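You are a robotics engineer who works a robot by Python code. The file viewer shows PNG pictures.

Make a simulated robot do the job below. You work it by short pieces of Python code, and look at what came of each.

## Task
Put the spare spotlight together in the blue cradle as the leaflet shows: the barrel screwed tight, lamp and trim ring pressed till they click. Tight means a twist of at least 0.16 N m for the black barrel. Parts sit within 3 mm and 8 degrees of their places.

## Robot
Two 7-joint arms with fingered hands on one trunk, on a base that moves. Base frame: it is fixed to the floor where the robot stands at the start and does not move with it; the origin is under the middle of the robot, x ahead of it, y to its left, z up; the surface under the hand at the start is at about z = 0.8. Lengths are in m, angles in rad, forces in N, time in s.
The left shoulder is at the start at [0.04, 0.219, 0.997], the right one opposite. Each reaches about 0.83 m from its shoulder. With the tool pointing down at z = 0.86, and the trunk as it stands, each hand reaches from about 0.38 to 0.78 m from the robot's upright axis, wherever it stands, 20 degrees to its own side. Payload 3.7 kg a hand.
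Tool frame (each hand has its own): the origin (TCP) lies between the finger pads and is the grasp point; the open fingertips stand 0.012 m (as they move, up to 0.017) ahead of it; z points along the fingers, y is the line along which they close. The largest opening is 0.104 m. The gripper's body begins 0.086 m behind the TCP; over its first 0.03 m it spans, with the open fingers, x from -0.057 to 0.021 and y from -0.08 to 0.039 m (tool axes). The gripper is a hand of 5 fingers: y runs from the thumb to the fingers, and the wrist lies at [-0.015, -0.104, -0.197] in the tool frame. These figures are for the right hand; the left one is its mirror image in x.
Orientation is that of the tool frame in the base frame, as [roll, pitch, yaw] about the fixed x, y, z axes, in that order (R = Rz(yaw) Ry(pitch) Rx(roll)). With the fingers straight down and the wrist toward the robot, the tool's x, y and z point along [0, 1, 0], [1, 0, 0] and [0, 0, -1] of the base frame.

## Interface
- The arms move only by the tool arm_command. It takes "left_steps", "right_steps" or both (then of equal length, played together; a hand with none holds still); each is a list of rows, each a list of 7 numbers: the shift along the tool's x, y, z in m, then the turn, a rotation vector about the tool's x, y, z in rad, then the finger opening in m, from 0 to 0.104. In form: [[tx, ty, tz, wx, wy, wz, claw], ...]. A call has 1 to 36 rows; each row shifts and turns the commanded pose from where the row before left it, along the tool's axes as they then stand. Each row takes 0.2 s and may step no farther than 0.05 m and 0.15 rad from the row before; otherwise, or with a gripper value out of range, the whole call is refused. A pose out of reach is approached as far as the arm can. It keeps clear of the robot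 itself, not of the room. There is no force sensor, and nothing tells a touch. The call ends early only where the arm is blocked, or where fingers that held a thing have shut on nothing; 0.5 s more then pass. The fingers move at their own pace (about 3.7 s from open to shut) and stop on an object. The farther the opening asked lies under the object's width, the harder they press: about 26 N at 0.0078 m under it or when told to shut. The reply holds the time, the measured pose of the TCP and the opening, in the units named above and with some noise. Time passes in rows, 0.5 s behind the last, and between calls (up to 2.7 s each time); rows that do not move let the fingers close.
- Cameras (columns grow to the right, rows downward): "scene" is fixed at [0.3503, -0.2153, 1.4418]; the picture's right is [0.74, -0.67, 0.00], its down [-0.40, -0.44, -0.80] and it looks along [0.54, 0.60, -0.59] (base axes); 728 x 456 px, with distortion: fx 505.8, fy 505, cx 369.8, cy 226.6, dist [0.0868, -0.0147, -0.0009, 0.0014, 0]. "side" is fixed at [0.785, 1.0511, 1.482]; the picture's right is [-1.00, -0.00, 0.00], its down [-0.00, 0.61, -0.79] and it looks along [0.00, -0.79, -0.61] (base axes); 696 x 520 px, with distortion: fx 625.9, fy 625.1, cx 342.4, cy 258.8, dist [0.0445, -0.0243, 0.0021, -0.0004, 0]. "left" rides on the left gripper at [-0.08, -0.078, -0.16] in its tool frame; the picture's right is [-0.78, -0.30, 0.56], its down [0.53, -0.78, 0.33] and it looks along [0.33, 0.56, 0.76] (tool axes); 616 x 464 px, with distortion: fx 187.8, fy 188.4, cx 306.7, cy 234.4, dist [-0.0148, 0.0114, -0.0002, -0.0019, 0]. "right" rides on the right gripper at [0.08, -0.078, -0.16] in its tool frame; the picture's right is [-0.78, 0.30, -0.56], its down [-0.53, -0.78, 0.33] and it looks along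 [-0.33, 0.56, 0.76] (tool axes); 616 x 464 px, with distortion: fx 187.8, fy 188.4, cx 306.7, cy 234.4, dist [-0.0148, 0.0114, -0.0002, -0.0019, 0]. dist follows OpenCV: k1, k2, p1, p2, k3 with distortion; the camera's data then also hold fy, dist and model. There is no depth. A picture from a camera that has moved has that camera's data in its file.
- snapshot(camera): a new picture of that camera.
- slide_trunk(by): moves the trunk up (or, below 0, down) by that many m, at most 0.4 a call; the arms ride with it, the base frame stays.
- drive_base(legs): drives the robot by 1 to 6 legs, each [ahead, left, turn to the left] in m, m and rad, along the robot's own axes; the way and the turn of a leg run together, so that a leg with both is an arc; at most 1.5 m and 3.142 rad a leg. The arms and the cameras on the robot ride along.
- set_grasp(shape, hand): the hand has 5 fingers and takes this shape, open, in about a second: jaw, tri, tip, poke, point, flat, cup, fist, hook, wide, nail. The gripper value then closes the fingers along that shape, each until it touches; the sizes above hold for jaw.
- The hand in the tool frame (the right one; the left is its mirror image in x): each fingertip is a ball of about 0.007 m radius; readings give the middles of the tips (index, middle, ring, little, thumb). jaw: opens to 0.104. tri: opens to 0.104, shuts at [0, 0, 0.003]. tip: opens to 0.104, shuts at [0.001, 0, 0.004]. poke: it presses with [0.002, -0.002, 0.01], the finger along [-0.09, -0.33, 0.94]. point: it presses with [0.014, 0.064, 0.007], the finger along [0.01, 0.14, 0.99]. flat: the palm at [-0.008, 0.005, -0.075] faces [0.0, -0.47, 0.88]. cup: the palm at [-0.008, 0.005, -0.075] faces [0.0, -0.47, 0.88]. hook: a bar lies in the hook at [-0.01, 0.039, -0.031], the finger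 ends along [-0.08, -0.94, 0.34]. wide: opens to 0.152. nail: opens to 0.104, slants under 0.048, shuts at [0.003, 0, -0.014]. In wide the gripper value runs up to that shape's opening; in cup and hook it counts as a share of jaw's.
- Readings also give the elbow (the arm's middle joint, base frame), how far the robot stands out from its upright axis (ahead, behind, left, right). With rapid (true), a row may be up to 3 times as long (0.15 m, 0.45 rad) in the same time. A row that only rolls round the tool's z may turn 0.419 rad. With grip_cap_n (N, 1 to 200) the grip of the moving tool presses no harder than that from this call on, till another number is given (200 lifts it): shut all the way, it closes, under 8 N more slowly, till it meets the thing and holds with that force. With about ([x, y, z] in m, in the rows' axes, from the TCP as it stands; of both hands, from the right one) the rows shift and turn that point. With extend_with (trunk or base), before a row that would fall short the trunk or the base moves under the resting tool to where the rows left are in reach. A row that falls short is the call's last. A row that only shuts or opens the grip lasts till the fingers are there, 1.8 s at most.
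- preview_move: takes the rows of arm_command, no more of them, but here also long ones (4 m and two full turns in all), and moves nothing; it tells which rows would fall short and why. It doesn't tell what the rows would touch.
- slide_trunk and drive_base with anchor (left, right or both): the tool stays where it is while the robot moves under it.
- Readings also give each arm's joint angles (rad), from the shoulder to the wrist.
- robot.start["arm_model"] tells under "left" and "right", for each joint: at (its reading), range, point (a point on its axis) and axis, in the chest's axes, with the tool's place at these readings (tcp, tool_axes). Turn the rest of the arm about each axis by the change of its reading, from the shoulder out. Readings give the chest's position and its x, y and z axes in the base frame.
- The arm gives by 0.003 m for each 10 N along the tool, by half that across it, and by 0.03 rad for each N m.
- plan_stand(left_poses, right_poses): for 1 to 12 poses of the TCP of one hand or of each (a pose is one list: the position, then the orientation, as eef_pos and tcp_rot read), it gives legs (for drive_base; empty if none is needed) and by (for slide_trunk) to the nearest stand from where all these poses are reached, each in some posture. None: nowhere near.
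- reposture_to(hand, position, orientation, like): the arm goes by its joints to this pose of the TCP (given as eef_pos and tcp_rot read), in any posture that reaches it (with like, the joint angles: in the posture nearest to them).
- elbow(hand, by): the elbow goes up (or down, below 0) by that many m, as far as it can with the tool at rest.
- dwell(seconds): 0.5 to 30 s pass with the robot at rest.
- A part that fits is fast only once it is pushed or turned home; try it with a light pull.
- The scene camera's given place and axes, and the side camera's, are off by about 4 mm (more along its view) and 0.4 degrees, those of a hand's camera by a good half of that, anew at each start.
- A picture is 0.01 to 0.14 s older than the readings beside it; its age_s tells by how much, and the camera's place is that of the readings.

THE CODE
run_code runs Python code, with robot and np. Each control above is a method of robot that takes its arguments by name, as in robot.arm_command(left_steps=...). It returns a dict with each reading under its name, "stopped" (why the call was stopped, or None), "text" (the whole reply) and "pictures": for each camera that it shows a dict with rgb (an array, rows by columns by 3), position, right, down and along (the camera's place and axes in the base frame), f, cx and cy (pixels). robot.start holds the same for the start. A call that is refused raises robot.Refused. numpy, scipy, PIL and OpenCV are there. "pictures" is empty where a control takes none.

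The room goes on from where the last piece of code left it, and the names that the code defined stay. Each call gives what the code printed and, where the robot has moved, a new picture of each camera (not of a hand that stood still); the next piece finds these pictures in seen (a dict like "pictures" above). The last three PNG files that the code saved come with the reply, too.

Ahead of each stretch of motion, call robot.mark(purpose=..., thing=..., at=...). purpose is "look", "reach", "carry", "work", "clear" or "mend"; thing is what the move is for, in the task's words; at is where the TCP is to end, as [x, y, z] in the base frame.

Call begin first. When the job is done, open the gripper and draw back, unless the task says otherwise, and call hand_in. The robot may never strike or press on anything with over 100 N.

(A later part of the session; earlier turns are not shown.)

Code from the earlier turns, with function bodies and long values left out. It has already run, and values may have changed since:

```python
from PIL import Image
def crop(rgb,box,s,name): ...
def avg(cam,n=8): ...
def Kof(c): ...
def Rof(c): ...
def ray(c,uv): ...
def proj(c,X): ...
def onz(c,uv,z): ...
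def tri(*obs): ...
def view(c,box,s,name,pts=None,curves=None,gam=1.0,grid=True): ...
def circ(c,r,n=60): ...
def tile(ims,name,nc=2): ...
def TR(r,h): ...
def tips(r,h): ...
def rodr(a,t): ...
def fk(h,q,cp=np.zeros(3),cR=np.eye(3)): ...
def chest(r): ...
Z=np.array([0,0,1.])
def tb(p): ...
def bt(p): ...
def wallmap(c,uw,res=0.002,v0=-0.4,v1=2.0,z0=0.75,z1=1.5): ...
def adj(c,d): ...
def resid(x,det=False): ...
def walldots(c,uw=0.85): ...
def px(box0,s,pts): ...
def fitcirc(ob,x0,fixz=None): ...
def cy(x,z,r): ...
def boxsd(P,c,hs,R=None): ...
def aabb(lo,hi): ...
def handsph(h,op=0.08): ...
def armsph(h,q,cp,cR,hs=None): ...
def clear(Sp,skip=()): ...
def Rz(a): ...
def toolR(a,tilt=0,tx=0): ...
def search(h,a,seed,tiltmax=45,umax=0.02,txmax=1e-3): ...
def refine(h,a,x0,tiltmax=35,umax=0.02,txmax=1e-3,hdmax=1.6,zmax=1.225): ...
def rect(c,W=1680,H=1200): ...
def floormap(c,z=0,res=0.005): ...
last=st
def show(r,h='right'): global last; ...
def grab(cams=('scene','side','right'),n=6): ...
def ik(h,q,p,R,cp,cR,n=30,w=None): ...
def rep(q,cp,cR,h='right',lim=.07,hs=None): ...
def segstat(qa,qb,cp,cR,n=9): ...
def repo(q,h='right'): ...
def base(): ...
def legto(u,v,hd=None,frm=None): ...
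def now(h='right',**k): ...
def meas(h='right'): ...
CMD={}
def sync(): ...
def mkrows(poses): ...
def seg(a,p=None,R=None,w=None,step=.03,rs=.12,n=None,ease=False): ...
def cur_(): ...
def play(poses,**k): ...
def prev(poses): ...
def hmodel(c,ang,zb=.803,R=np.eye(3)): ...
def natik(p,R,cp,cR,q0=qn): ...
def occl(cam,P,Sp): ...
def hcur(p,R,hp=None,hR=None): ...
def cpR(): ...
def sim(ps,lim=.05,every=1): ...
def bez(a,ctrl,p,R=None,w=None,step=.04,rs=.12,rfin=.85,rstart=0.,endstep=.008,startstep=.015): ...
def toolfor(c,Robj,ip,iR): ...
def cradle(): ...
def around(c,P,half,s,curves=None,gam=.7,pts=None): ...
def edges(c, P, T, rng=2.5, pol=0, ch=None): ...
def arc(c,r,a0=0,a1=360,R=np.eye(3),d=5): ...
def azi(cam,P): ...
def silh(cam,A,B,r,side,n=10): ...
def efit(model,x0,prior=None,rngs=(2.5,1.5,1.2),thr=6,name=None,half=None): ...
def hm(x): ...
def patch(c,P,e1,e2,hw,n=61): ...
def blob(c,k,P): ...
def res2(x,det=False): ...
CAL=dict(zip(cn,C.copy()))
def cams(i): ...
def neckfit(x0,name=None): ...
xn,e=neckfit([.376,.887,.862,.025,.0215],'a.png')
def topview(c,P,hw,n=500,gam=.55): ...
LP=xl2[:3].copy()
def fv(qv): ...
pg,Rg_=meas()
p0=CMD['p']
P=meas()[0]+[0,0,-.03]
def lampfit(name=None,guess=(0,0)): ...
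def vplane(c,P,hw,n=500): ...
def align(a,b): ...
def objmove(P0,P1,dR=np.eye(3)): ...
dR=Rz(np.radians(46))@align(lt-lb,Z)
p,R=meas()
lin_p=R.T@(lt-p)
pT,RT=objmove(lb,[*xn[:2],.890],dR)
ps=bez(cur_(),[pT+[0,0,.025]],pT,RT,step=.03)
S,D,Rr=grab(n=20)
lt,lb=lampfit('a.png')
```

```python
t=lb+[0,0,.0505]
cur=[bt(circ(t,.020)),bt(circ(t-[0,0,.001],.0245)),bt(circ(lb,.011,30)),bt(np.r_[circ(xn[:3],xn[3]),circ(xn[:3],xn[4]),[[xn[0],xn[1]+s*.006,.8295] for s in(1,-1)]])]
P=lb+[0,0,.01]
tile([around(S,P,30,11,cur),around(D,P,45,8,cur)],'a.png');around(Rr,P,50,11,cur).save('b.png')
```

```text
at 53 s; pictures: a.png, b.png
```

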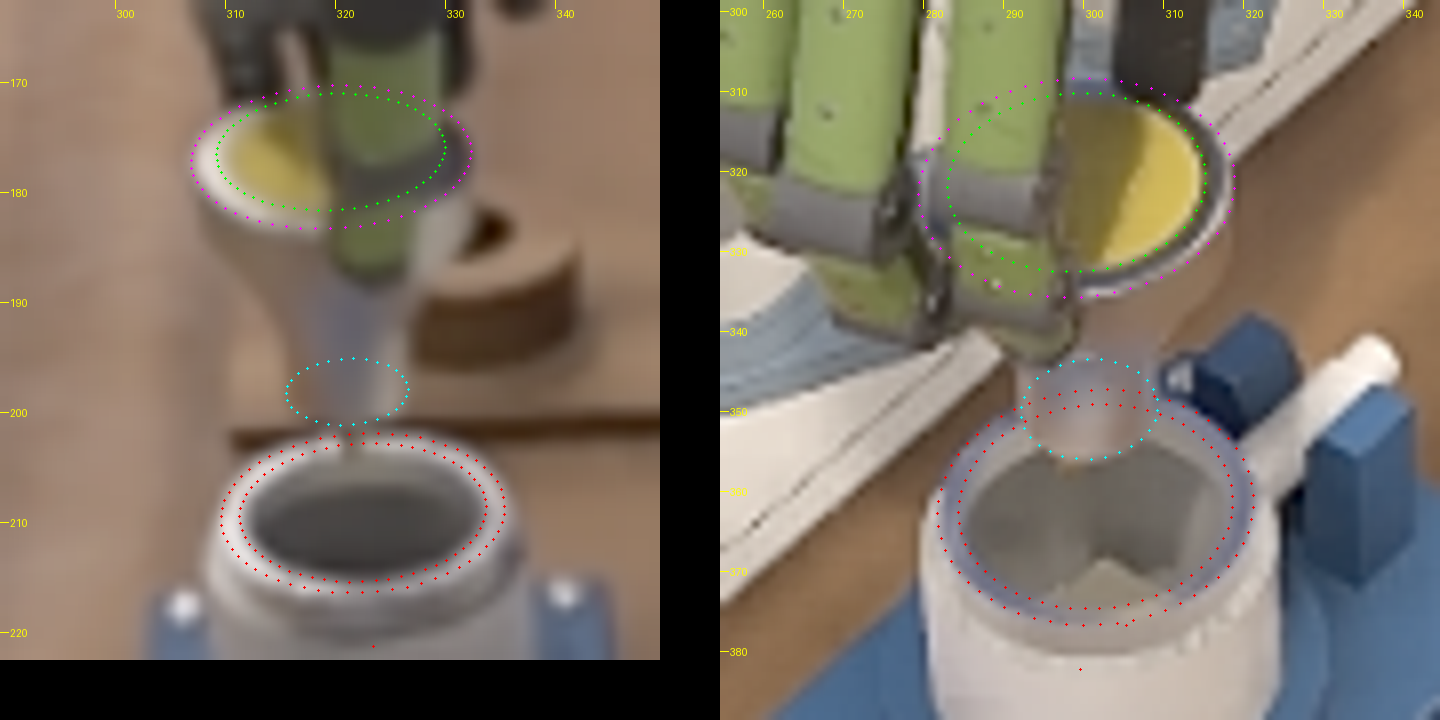

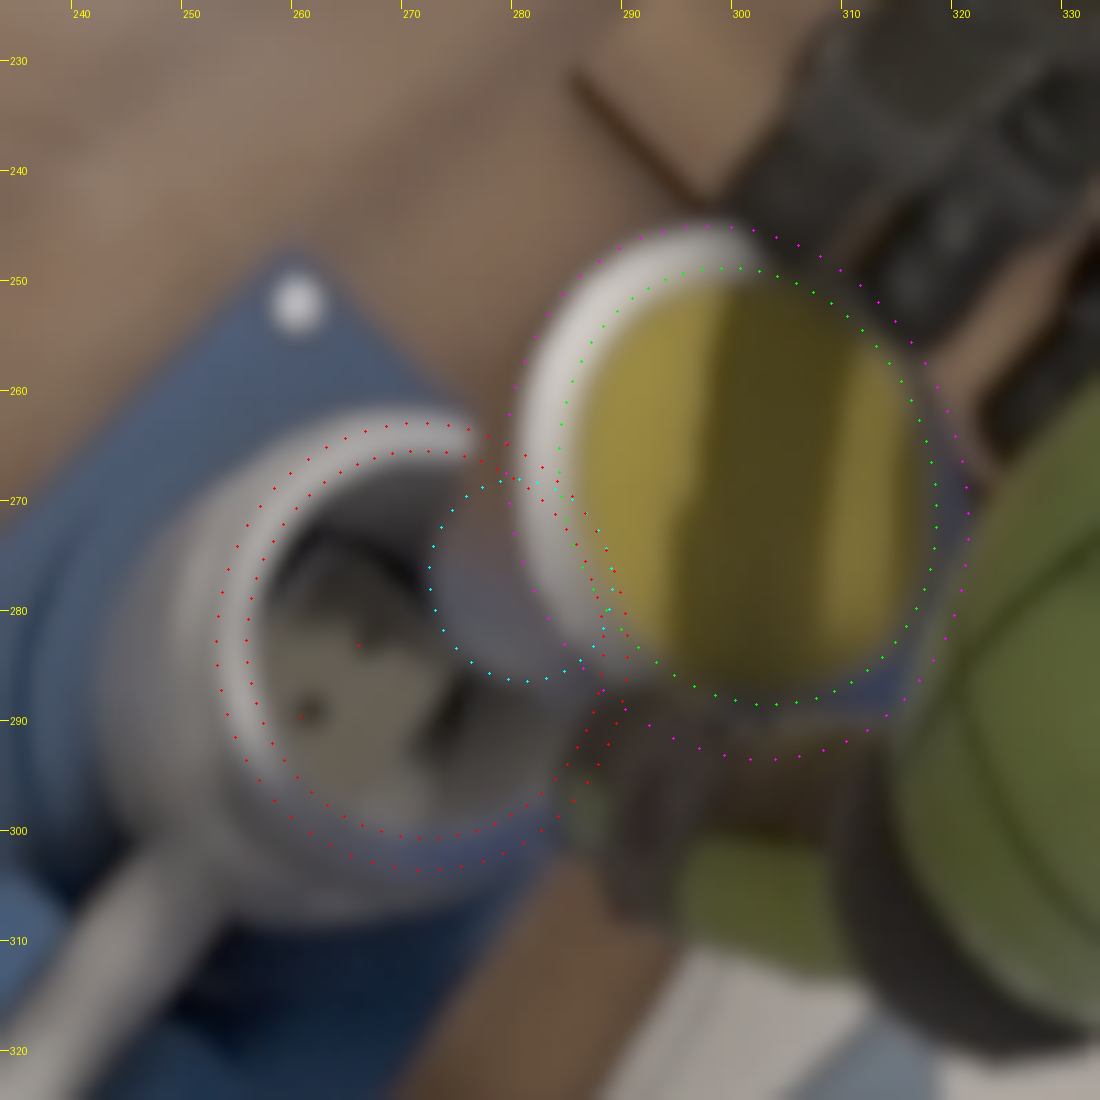

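```python
def lamptop(t0,name=None):
    return efit(lambda x:[(D,arc(x,.0197,-140,-40)),(D,arc(x,.0197,150,220)),(S,arc(x-[0,0,.001],.024,150,255)),(S,silh(S,x-[0,0,.01],x-[0,0,.004],.0243,1,4))],t0,name=name)[0]
t=lb+[.0002,0,.0505]; tb0=lamptop(t)-t; print(tb0*1000)
p,R=meas();lin_p=R.T@(t-p)
pT,RT=objmove(lb,[*xn[:2],.846],Rz(np.radians(-1.5)))
ps=seg(cur_(),pT+[0,0,.03],RT,n=1);ps+=seg(ps[-1],pT+[0,0,.012],n=1);ps+=seg(ps[-1],pT,n=2)
r=play(ps);S,D,Rr=grab()
p,R=meas();t=lamptop(p+R@lin_p,'a.png')-tb0;print(t,(t[:2]-xn[:2])*1000,(p+R@lin_p-t)*1000)
```

```text
[ 0.246   0.0088 -0.3998]
stopped None t 54.1 | tcp [0.3735 0.8872 0.8938] a 104.1 z [-0.0387 -0.0019 -0.9992] w 0.0378
 q [0.49, 1.515, -0.878, 1.684, 2.063, -0.744, -0.963] elbow [0.3022 0.543  1.2   ] base [-0.1934  0.761 ] 58.7 chest [-0.189   0.7655  1.2231]
 meas-cmd mm [-3.2 -0.2 -1.1] deg [ 0.43  0.01 -0.46] ({'lamp': ('fing', 0.065), 'asm': ('thumb', 0.017)}, array([0.302, 0.544, 1.2  ]))
["right joints allow a turn about the tool's z of: [0.349, -2.443]"]
[0.375  0.8866 0.8953] [-0.4185 -0.8721] [-1.1956 -0.1108 -0.5827]
at 54 s; pictures: scene, right, side, a.png
```

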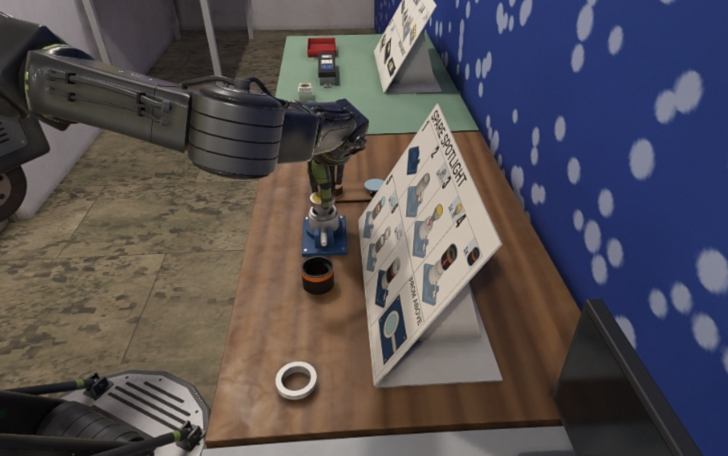

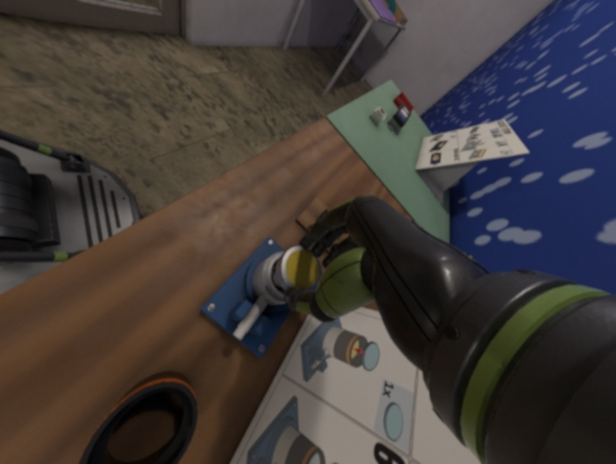

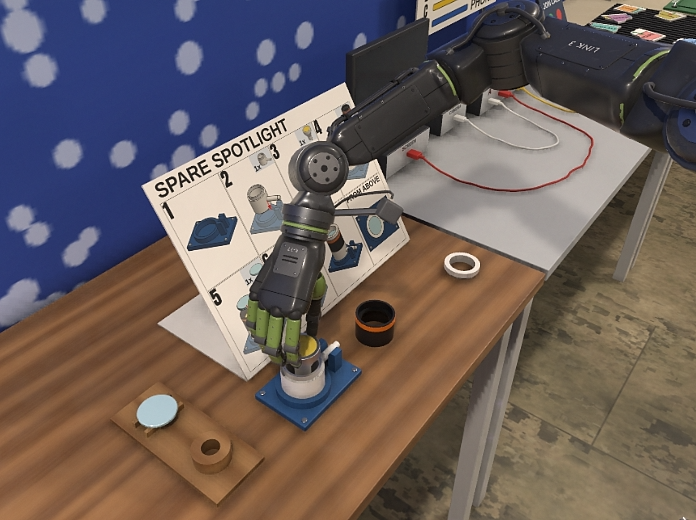

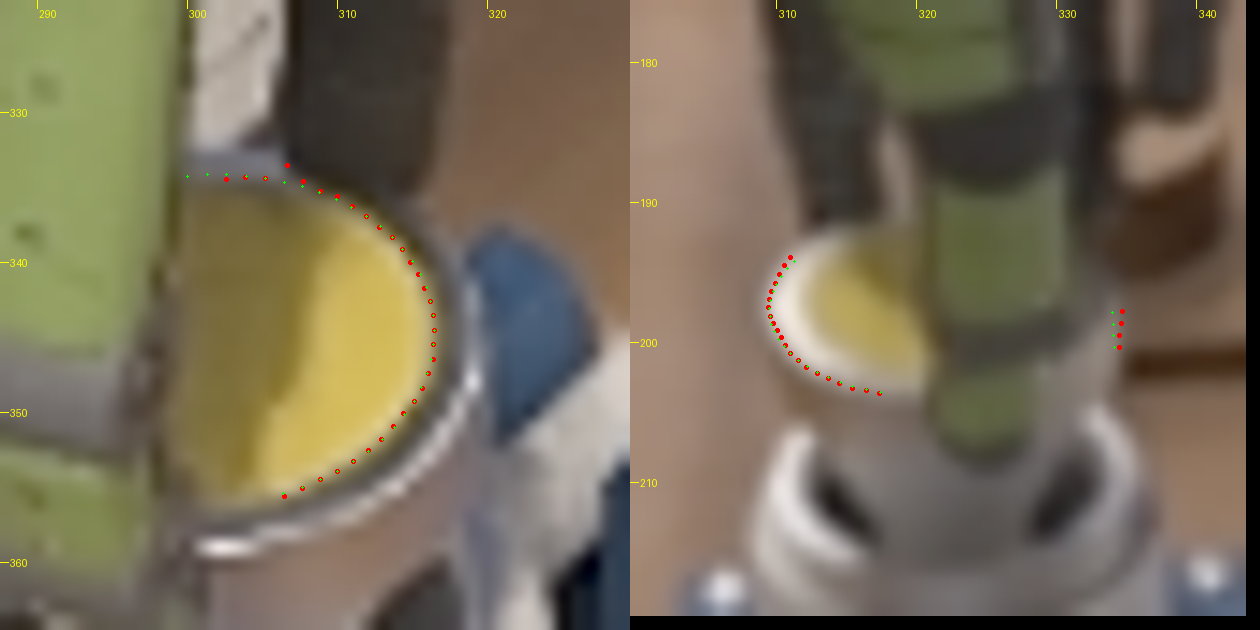

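```python
d=np.array([.0005,.0005,0]);p0=CMD['p'].copy()
ps=seg(cur_(),p0+d+[0,0,-.002],n=1);ps+=seg(ps[-1],p0+d+[0,0,-.009],n=3)
r=play(ps);S,D,Rr=grab()
def lampnow():
    p,R=meas();t=lamptop(p+R@lin_p+[.0005,0,.001],'a.png')-tb0;print('lamp top',t,(t[:2]-xn[:2])*1000,'hand-lamp',(p+R@lin_p-t)*1000);return t
t=lampnow();print(last['right_fingertips'])
```

```text
stopped None t 55.1 | tcp [0.3754 0.8889 0.8857] a 104.2 z [-0.0377 -0.0058 -0.9993] w 0.0378
 q [0.485, 1.497, -0.881, 1.667, 2.058, -0.738, -0.974] elbow [0.3037 0.5463 1.192 ] base [-0.1934  0.761 ] 58.7 chest [-0.189   0.7655  1.2231]
 meas-cmd mm [-1.9  1.1 -0.2] deg [ 0.21 -0.05 -0.39] ({'lamp': ('fing', 0.061), 'asm': ('thumb', 0.01)}, array([0.303, 0.546, 1.195]))
["right joints allow a turn about the tool's z of: [0.349, -2.443]"]
lamp top [0.3758 0.8876 0.8879] [0.4459 0.1306] hand-lamp [-0.2562  0.6469 -1.2909]
[[0.006, 0.0288, 0.0036], [-0.0107, 0.027, 0.0036], [-0.0271, 0.0208, 0.0001], [-0.0413, 0.0229, -0.0123], [0.0, -0.0281, 0.0027]]
at 55 s; pictures: scene, right, side, a.png
```

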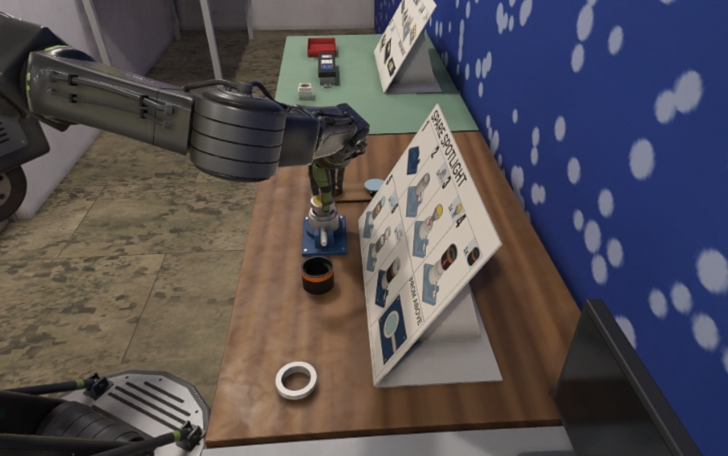

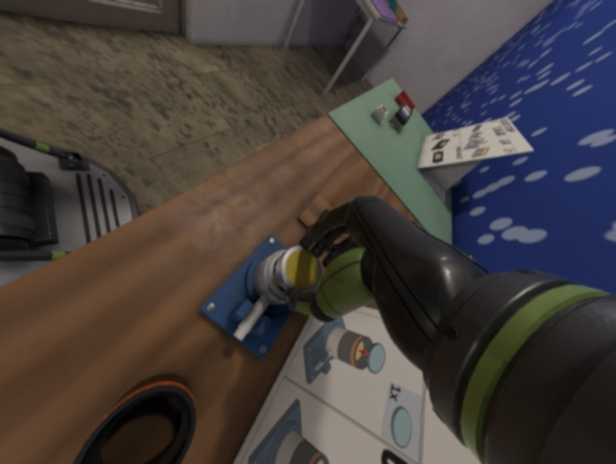

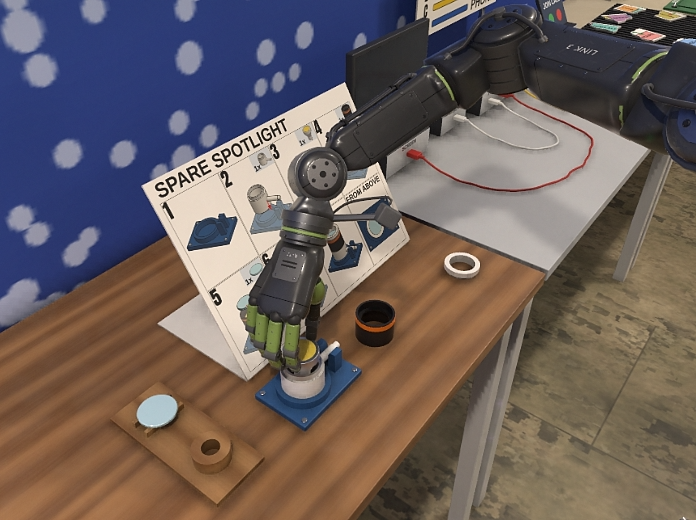

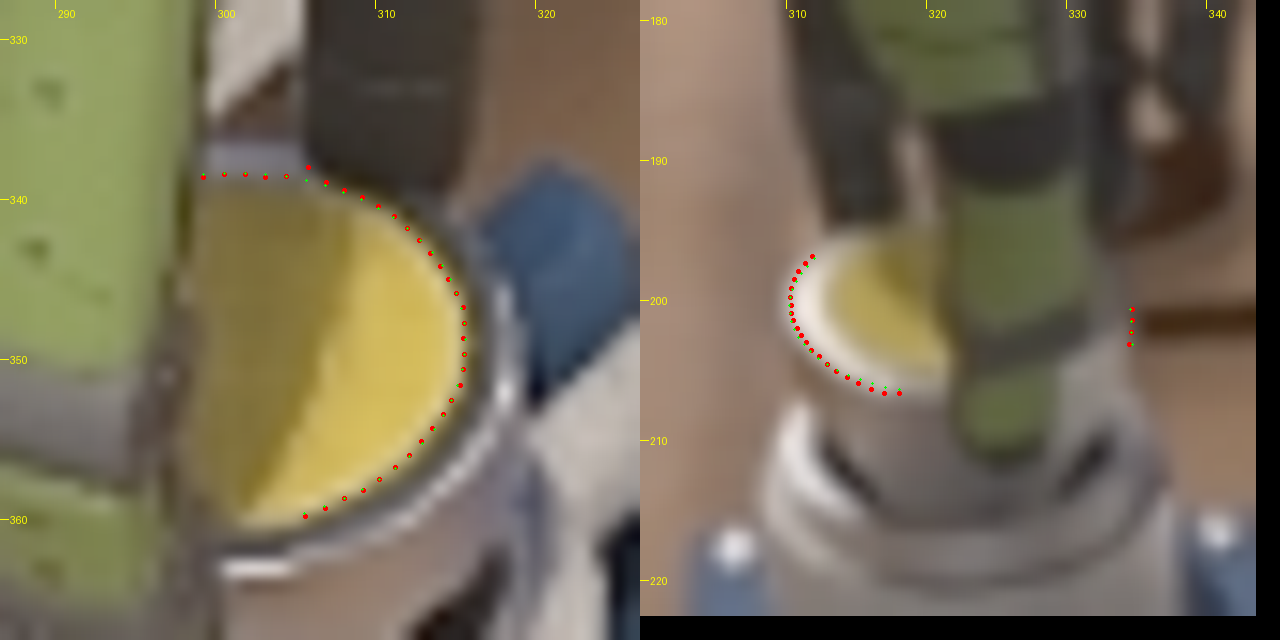

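```python
robot.mark(purpose='work',thing='lamp',at=bt([*xn[:2],.879]).tolist())
Rb=Rr
r=play(seg(cur_(),CMD['p']+[0,0,-.012],n=5));S,D,Rr=grab()
t=lampnow();print(last['right_fingertips'])
tile([view(Rb,(240,220,340,320),7,None,gam=.6),view(Rr,(240,220,340,320),7,None,gam=.6)],'b.png')
```

```text
stopped None t 56.6 | tcp [0.3745 0.8884 0.8799] a 104.3 z [-0.0326 -0.0015 -0.9995] w 0.0374
 q [0.476, 1.485, -0.883, 1.656, 2.058, -0.73, -0.986] elbow [0.3027 0.5493 1.1909] base [-0.1934  0.7609] 58.7 chest [-0.1914  0.7647  1.223 ]
 meas-cmd mm [-2.7  0.5  6. ] deg [ 0.46 -0.34 -0.34] ({'table': ('thumb', 0.067), 'lamp': ('fing', 0.059), 'asm': ('thumb', 0.004)}, array([0.301, 0.547, 1.192]))
["right joints allow a turn about the tool's z of: [0.349, -2.443]"]
lamp top [0.3753 0.8871 0.8831] [-0.0475 -0.3348] hand-lamp [-0.622   0.5806 -2.2597]
[[0.0058, 0.0264, 0.0041], [-0.0112, 0.0258, 0.0034], [-0.0271, 0.0208, 0.0001], [-0.0413, 0.0229, -0.0123], [0.0, -0.0281, 0.0027]]
at 57 s; pictures: scene, right, side, a.png, b.png
```

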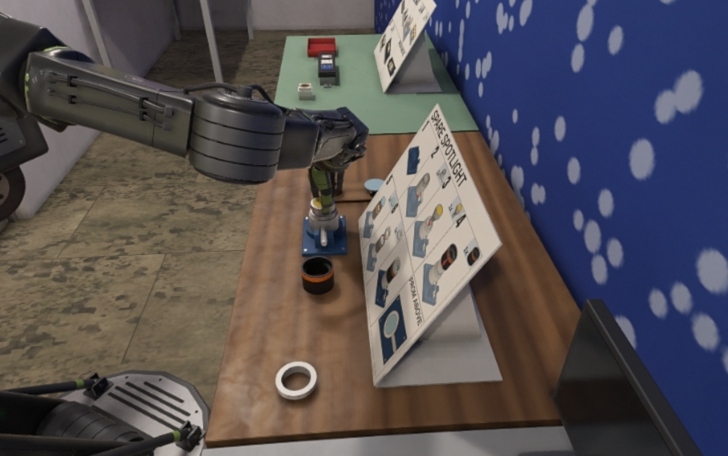

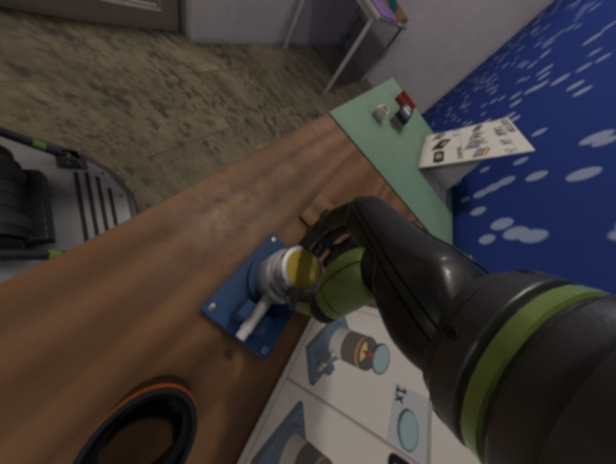

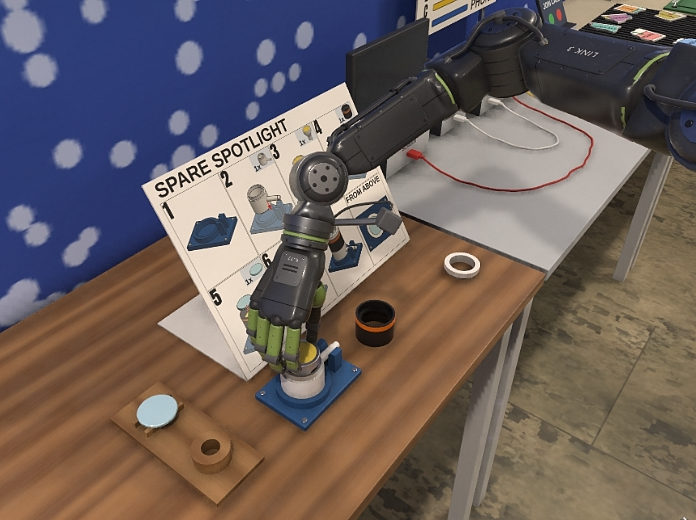

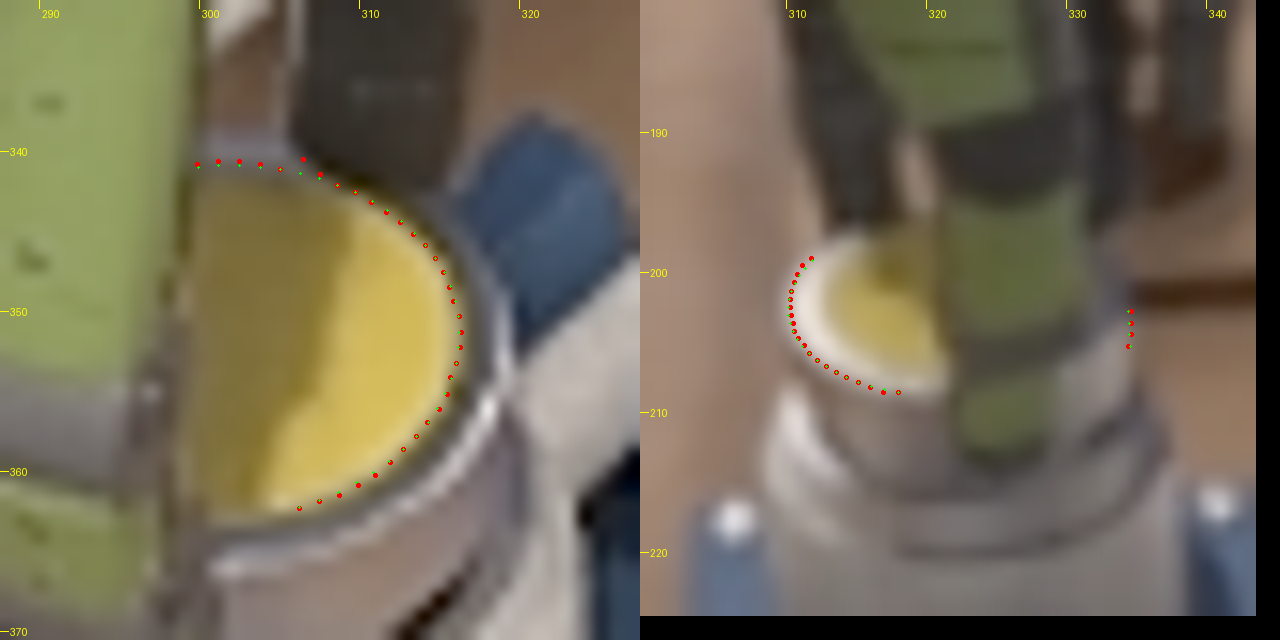

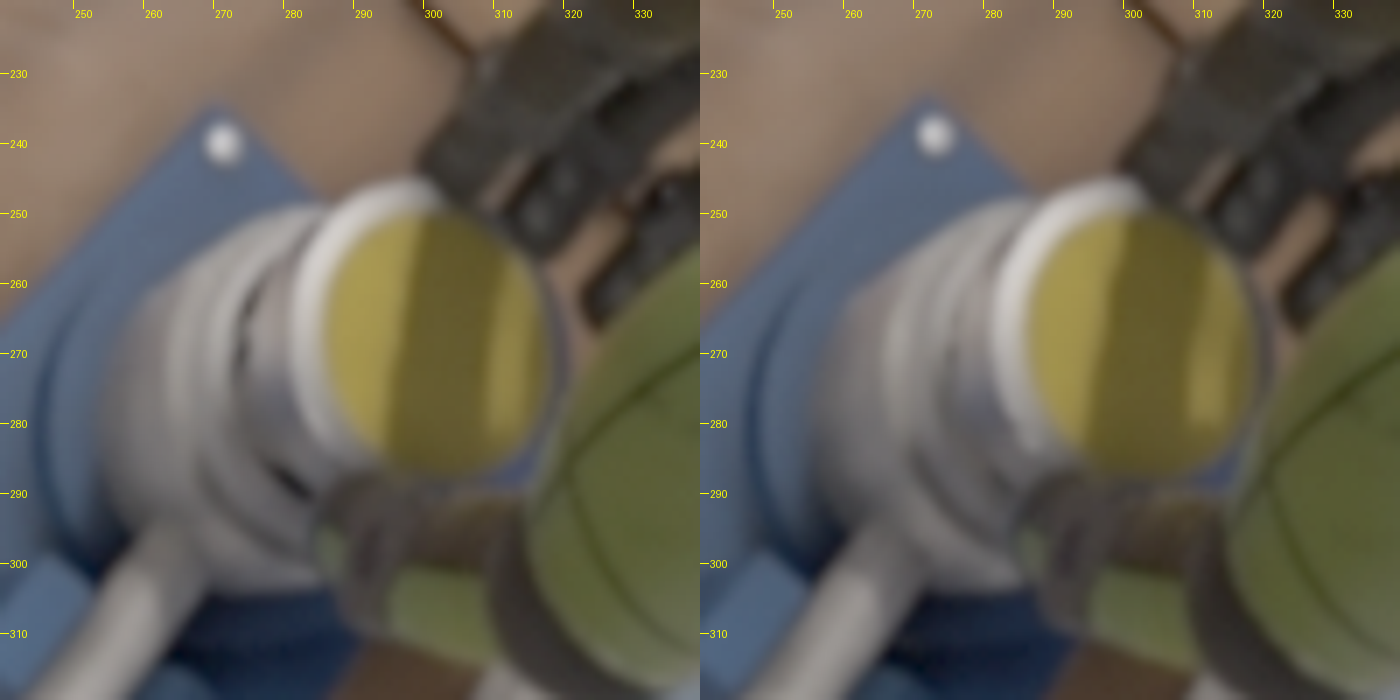

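```python
r=play(seg(cur_(),CMD['p']+[0,0,-.0035],n=2));S,D,Rr=grab()
t=lampnow();print(last['right_fingertips']);Sb,Db,Rb=S,D,Rr
```

```text
stopped None t 57.5 | tcp [0.3747 0.8892 0.8805] a 104.2 z [-0.0319 -0.0003 -0.9995] w 0.0385
 q [0.476, 1.48, -0.883, 1.651, 2.053, -0.73, -0.984] elbow [0.3027 0.549  1.1908] base [-0.1934  0.761 ] 58.7 chest [-0.192   0.7637  1.2236]
 meas-cmd mm [-2.6  1.3 10.1] deg [ 0.53 -0.38 -0.4 ] ({'table': ('thumb', 0.067), 'lamp': ('fing', 0.059), 'asm': ('thumb', 0.004)}, array([0.301, 0.547, 1.191]))
["right joints allow a turn about the tool's z of: [0.349, -2.443]"]
lamp top [0.3754 0.8872 0.8831] [-0.0244 -0.3004] hand-lamp [-0.4735  1.3066 -1.6726]
[[0.0058, 0.0264, 0.0041], [-0.0112, 0.0258, 0.0034], [-0.0271, 0.0208, 0.0001], [-0.0413, 0.0229, -0.0123], [0.0009, -0.0296, 0.0019]]
at 57 s; pictures: scene, side, a.png
```

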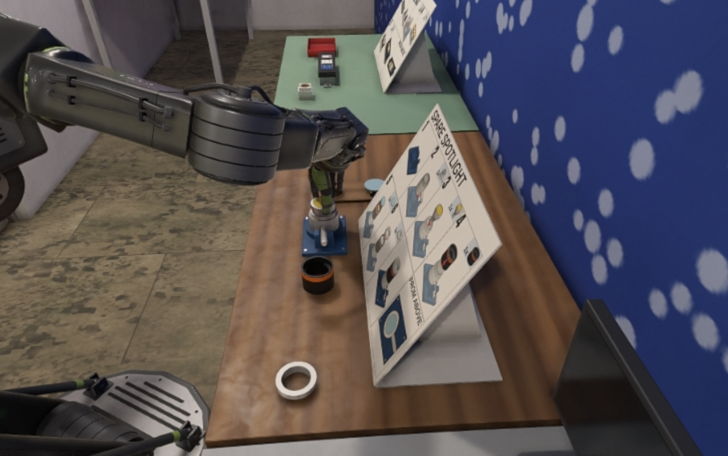

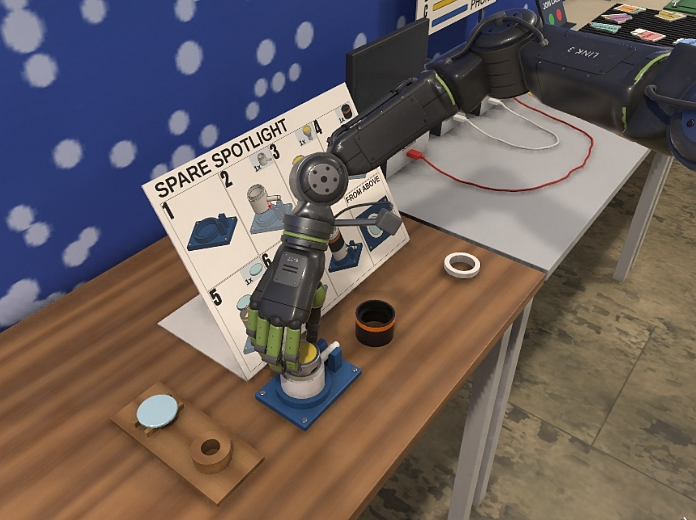

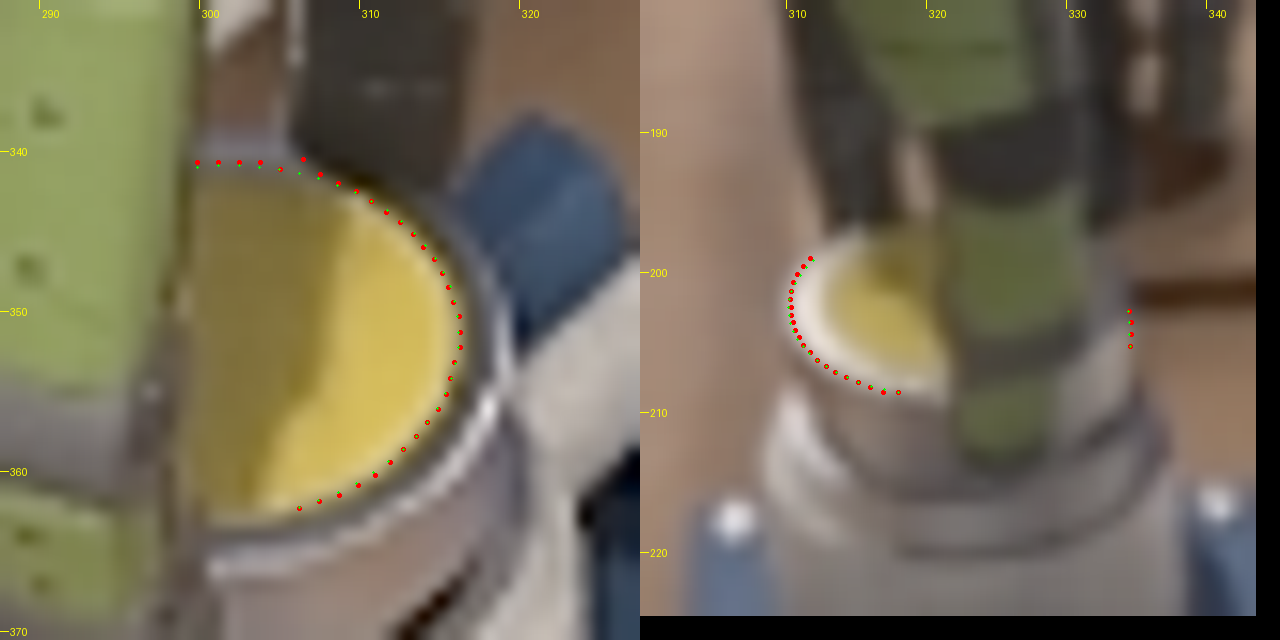

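```python
ps=seg(cur_(),CMD['p']+[0,0,.009],n=2);ps+=seg(ps[-1],CMD['p']+[0,0,.015],n=2)
r=play(ps);S,D,Rr=grab()
t=lampnow();Pc=[*xn[:2]+[0,-.015],.855]
tile([around(Sb,Pc,30,10),around(S,Pc,30,10),around(Db,Pc,43,7),around(D,Pc,43,7),view(Rb,(220,225,340,345),5,None,gam=.6),view(Rr,(220,225,340,345),5,None,gam=.6)],'a.png')
```

```text
stopped None t 58.8 | tcp [0.3761 0.8867 0.884 ] a 104.3 z [-0.0351 -0.0001 -0.9994] w 0.0374
 q [0.478, 1.499, -0.878, 1.667, 2.061, -0.737, -0.979] elbow [0.3016 0.5439 1.1953] base [-0.1934  0.761 ] 58.7 chest [-0.1885  0.7655  1.2232]
 meas-cmd mm [-1.2 -1.2 -1.4] deg [ 0.55 -0.2  -0.34] ({'lamp': ('fing', 0.061), 'asm': ('thumb', 0.009)}, array([0.303, 0.546, 1.195]))
["right joints allow a turn about the tool's z of: [0.349, -2.443]"]
lamp top [0.3762 0.8874 0.8864] [ 0.8273 -0.0571] hand-lamp [ 0.0612 -1.404  -1.492 ]
at 59 s; pictures: scene, right, side, a.png
```

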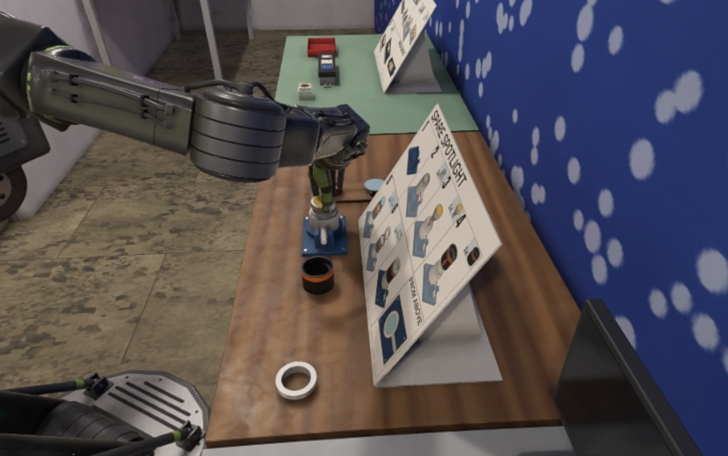

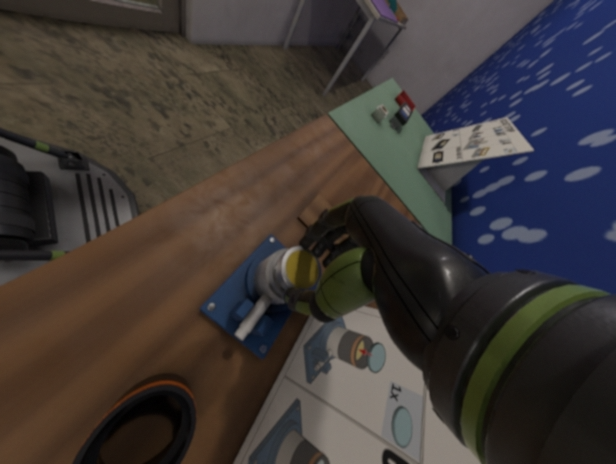

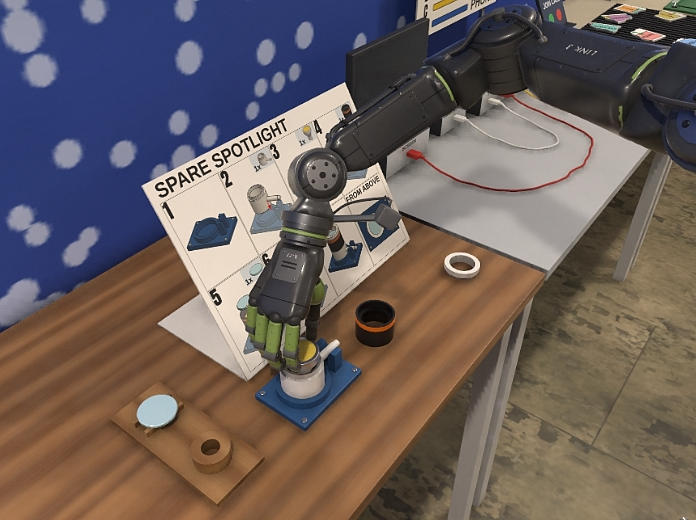

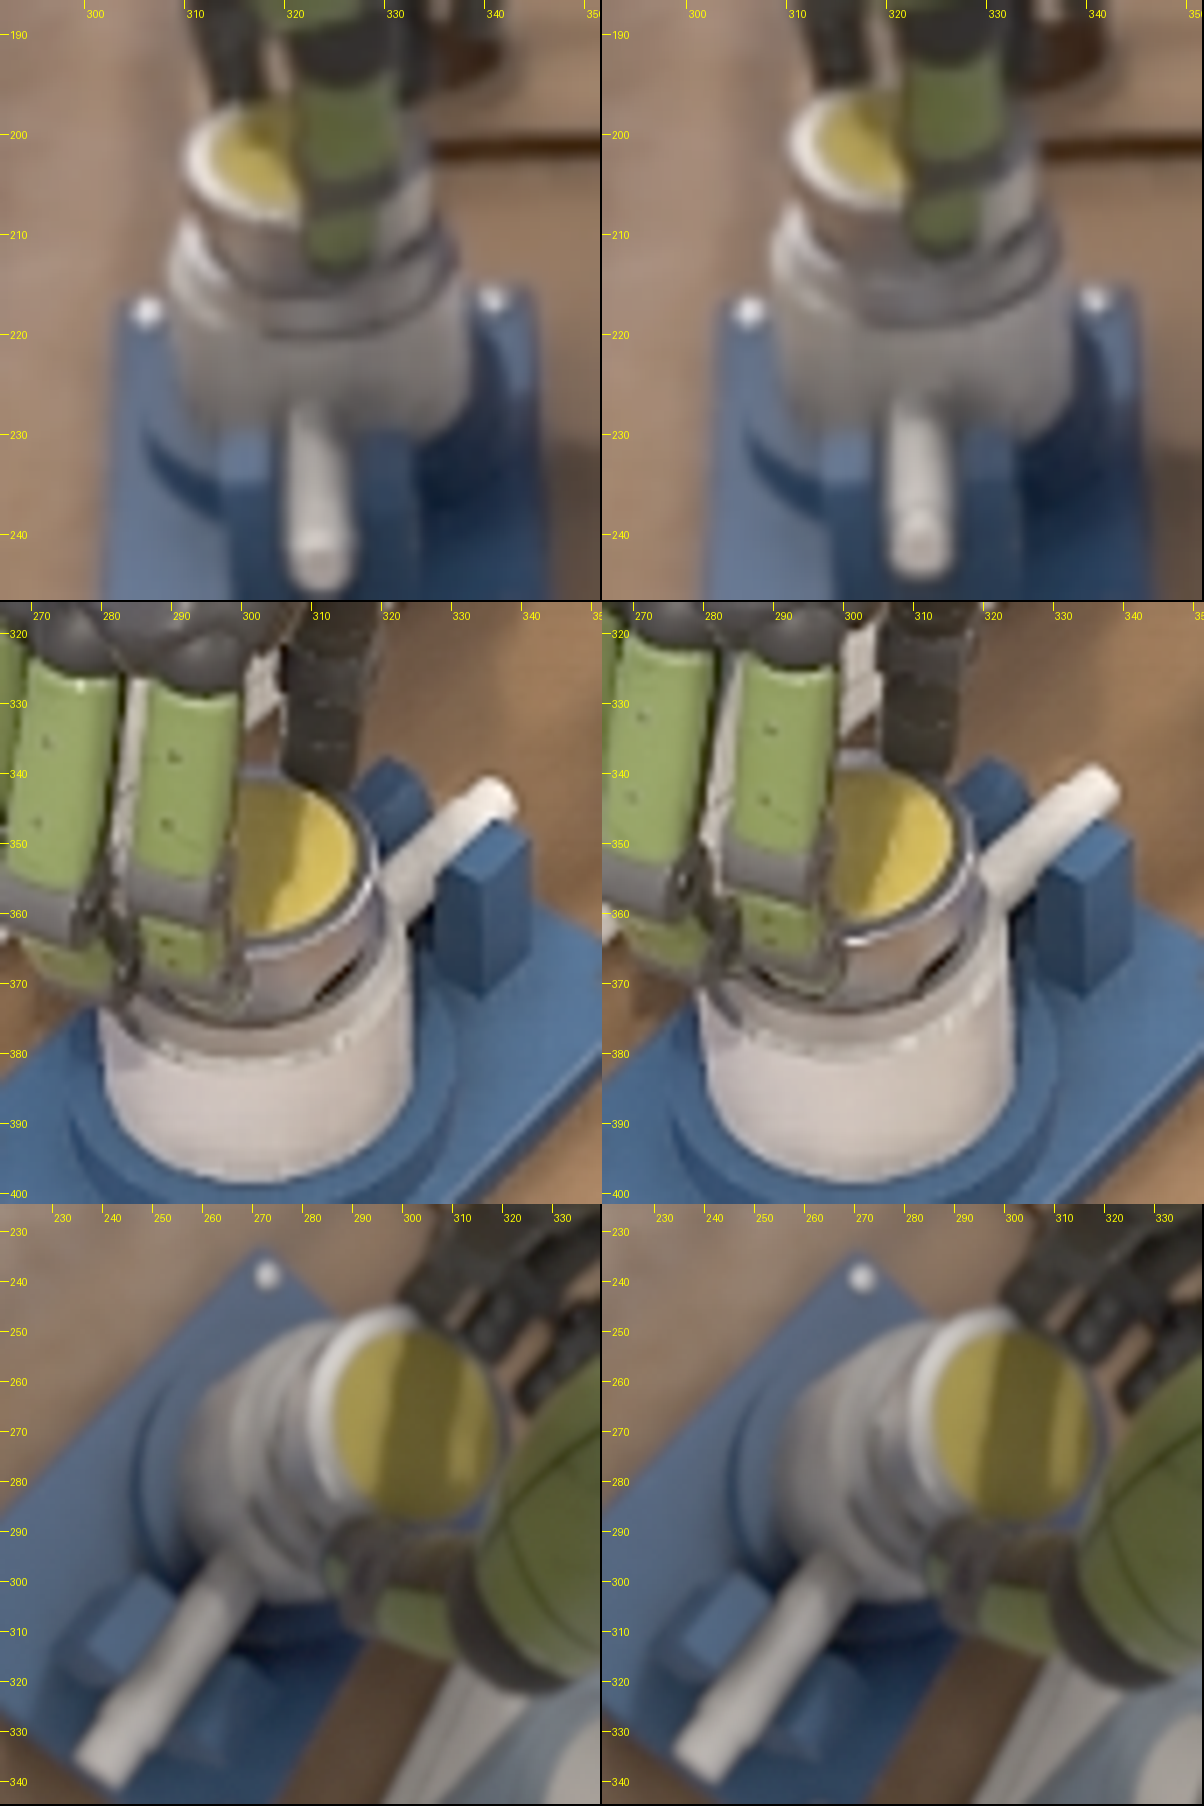

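```python
r=play(seg(cur_(),CMD['p']+[-.0004,0,-.0055],n=2))
robot.mark(purpose='clear',thing='lamp',at=bt([*xn[:2],.915]).tolist())
ps=seg(cur_(),w=.06,n=1);ps+=seg(ps[-1],CMD['p']+[0,0,.012],w=.078,n=1);ps+=seg(ps[-1],CMD['p']+[0,-.005,.035],n=1)
r=play(ps);S,D,Rr=grab();sync()
xb,e=efit(lambda x:[(D,arc(x[:3],x[3],azi(D,x)+95,azi(D,x)+265)),(S,arc(x[:3],x[4],0,360)),(D,arc([x[0],x[1],x[5]],x[3],azi(D,x)-80,azi(D,x)+80)),(S,arc([x[0],x[1],x[5]],x[3],-170,-10))],[.3643,.734,.845,.029,.026,.805],name='a.png');print(xb,e)
BP=xb[:3].copy()
def prevlong(ps):
    print(robot.preview_move(right_steps=mkrows(ps))['text'].split('\nright fingertips')[0][:600])
for a0,a1 in((130,-50),(150,-60),(170,-80)):
    ps=[(np.r_[BP[:2],.92],toolR(a0),.078),(np.r_[BP[:2],.835],toolR(a0),.078),(np.r_[BP[:2],.94],toolR(a0),.078),(np.r_[xn[:2],.94],toolR(a0),.078),(np.r_[xn[:2],.895],toolR(a0),.078)]+[(np.r_[xn[:2],.895],toolR(a),.078) for a in np.linspace(a0,a1,10)[1:]]+[(np.r_[xn[:2],.895],toolR(a),.078) for a in np.linspace(a1,a0,10)[1:]]
    print(a0,a1);prevlong(ps)
```

```text
stopped None t 59.6 | tcp [0.3755 0.8881 0.8813] a 104.2 z [-0.0358 -0.0012 -0.9994] w 0.0381
 q [0.473, 1.492, -0.88, 1.663, 2.059, -0.73, -0.983] elbow [0.3011 0.546  1.1945] base [-0.1934  0.761 ] 58.7 chest [-0.1889  0.7653  1.2233]
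 meas-cmd mm [-1.4  0.3  1.4] deg [ 0.48 -0.16 -0.4 ] ({'table': ('thumb', 0.068), 'lamp': ('fing', 0.06), 'asm': ('thumb', 0.005)}, array([0.303, 0.547, 1.193]))
["right joints allow a turn about the tool's z of: [0.349, -2.443]"]
stopped None t 61.6 | tcp [0.3751 0.8823 0.9137] a 104.2 z [-0.0358 -0.0012 -0.9994] w 0.0794
 q [0.494, 1.56, -0.85, 1.712, 2.087, -0.771, -0.953] elbow [0.2993 0.54   1.2152] base [-0.1934  0.761 ] 58.7 chest [-0.1887  0.7652  1.2233]
 meas-cmd mm [-1.7 -0.5 -1.2] deg [ 0.48 -0.16 -0.4 ] ({'asm': ('thumb', 0.038)}, array([0.3  , 0.538, 1.213]))
["right joints allow a turn about the tool's z of: [0.349, -2.443]"]
Traceback (most recent call last):
  File "code59", line 6, in <module>
    xb,e=efit(lambda x:[(D,arc(x[:3],x[3],azi(D,x)+95,azi(D,x)+265)),(S,arc(x[:3],x[4],0,360)),(D,arc([x[0],x[1],x[5]],x[3],azi(D,x)-80,azi(D,x)+80)),(S,arc([x[0],x[1],x[5]],x[3],-170,-10))],[.3643,.734,.845,.029,.026,.805],name='a.png');print(xb,e)
         ~~~~^^^^^^^^^^^^^^^^^^^^^^^^^^^^^^^^^^^^^^^^^^^^^^^^^^^^^^^^^^^^^^^^^^^^^^^^^^^^^^^^^^^^^^^^^^^^^^^^^^^^^^^^^^^^^^^^^^^^^^^^^^^^^^^^^^^^^^^^^^^^^^^^^^^^^^^^^^^^^^^^^^^^^^^^^^^^^^^^^^^^^^^^^^^^^^^^^^^^^^^^^^^^^^^^^^^^^^^^^^^^^^^^
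  File "code38", line 29, in efit
    so=least_squares(f,x,loss='cauchy',f_scale=.3,x_scale='jac');x=so.x
  File "code38", line 26, in f
    r=[np.sum((proj(m[0],bt(m[1][0]))-e)*n,1)[s>thr] for m,(e,n,s) in zip(model(x),E)]
               ~~~~~~~~~~~~~~~~~~~~~~^~
ValueError: operands could not be broadcast together with shapes (35,2) (34,2)
at 62 s; pictures: scene, right, side
```

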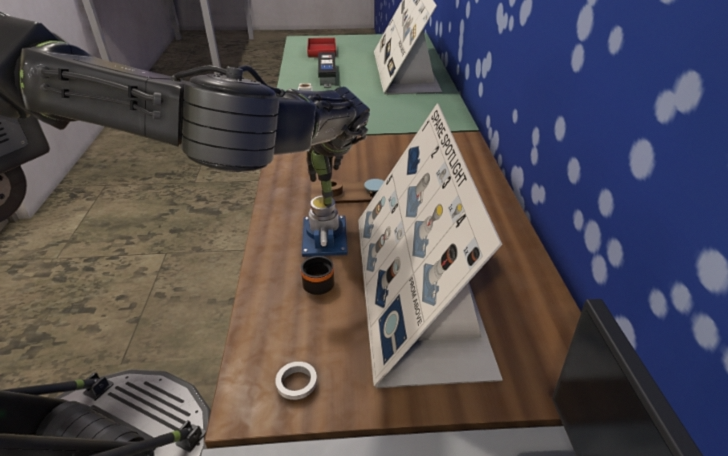

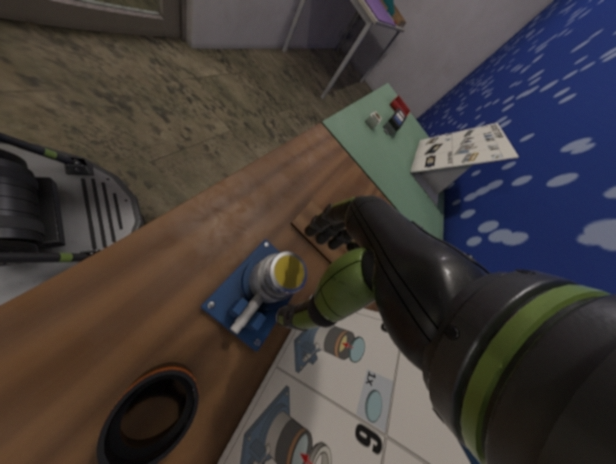

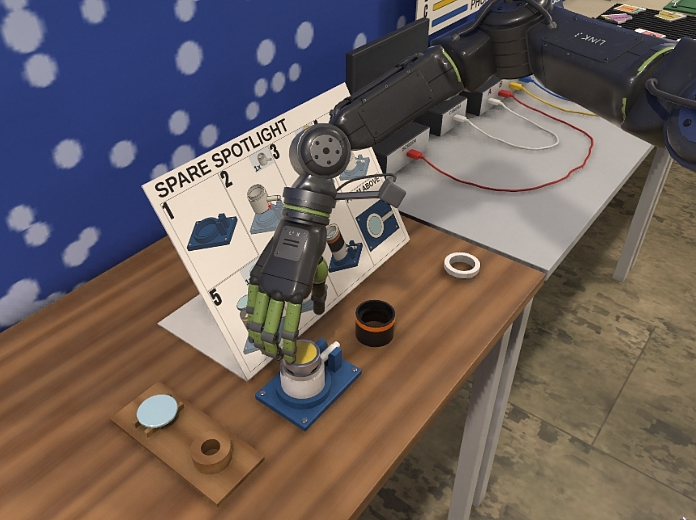

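```python
def arc(c,r,a0=0,a1=360,R=np.eye(3),d=5):
    a=np.radians(a0+d*np.arange(int(round((a1-a0)/d))));z=0*a
    return np.array(c)+np.c_[np.cos(a),np.sin(a),z]@R.T*r,np.c_[-np.sin(a),np.cos(a),z]@R.T
xb,e=efit(lambda x:[(D,arc(x[:3],x[3],azi(D,x)+95,azi(D,x)+265)),(S,arc(x[:3],x[4],0,360)),(D,arc([x[0],x[1],x[5]],x[3],azi(D,x)-80,azi(D,x)+80)),(S,arc([x[0],x[1],x[5]],x[3],-170,-10))],[.3643,.734,.845,.029,.026,.805],name='a.png');print(xb,e)
BP=xb[:3].copy()
def prevlong(ps):
    print(robot.preview_move(right_steps=mkrows(ps))['text'].split('\nright fingertips')[0][:600])
for a0,a1 in((130,-50),(150,-60),(170,-80)):
    ps=[(np.r_[BP[:2],.92],toolR(a0),.078),(np.r_[BP[:2],.835],toolR(a0),.078),(np.r_[BP[:2],.94],toolR(a0),.078),(np.r_[xn[:2],.94],toolR(a0),.078),(np.r_[xn[:2],.895],toolR(a0),.078)]+[(np.r_[xn[:2],.895],toolR(a),.078) for a in np.linspace(a0,a1,10)[1:]]+[(np.r_[xn[:2],.895],toolR(a),.078) for a in np.linspace(a1,a0,10)[1:]]
    print(a0,a1);prevlong(ps)
view(cams(13)[2],(0,290,170,464),6,'b.png',gam=.45)
```

```text
[0.3644 0.7341 0.8458 0.0293 0.0255 0.804 ] 0.09598702269987694
130 -50
every row is in reach
150 -60
every row is in reach
170 -80
every row is in reach
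at 62 s; pictures: scene, side, a.png, b.png
```

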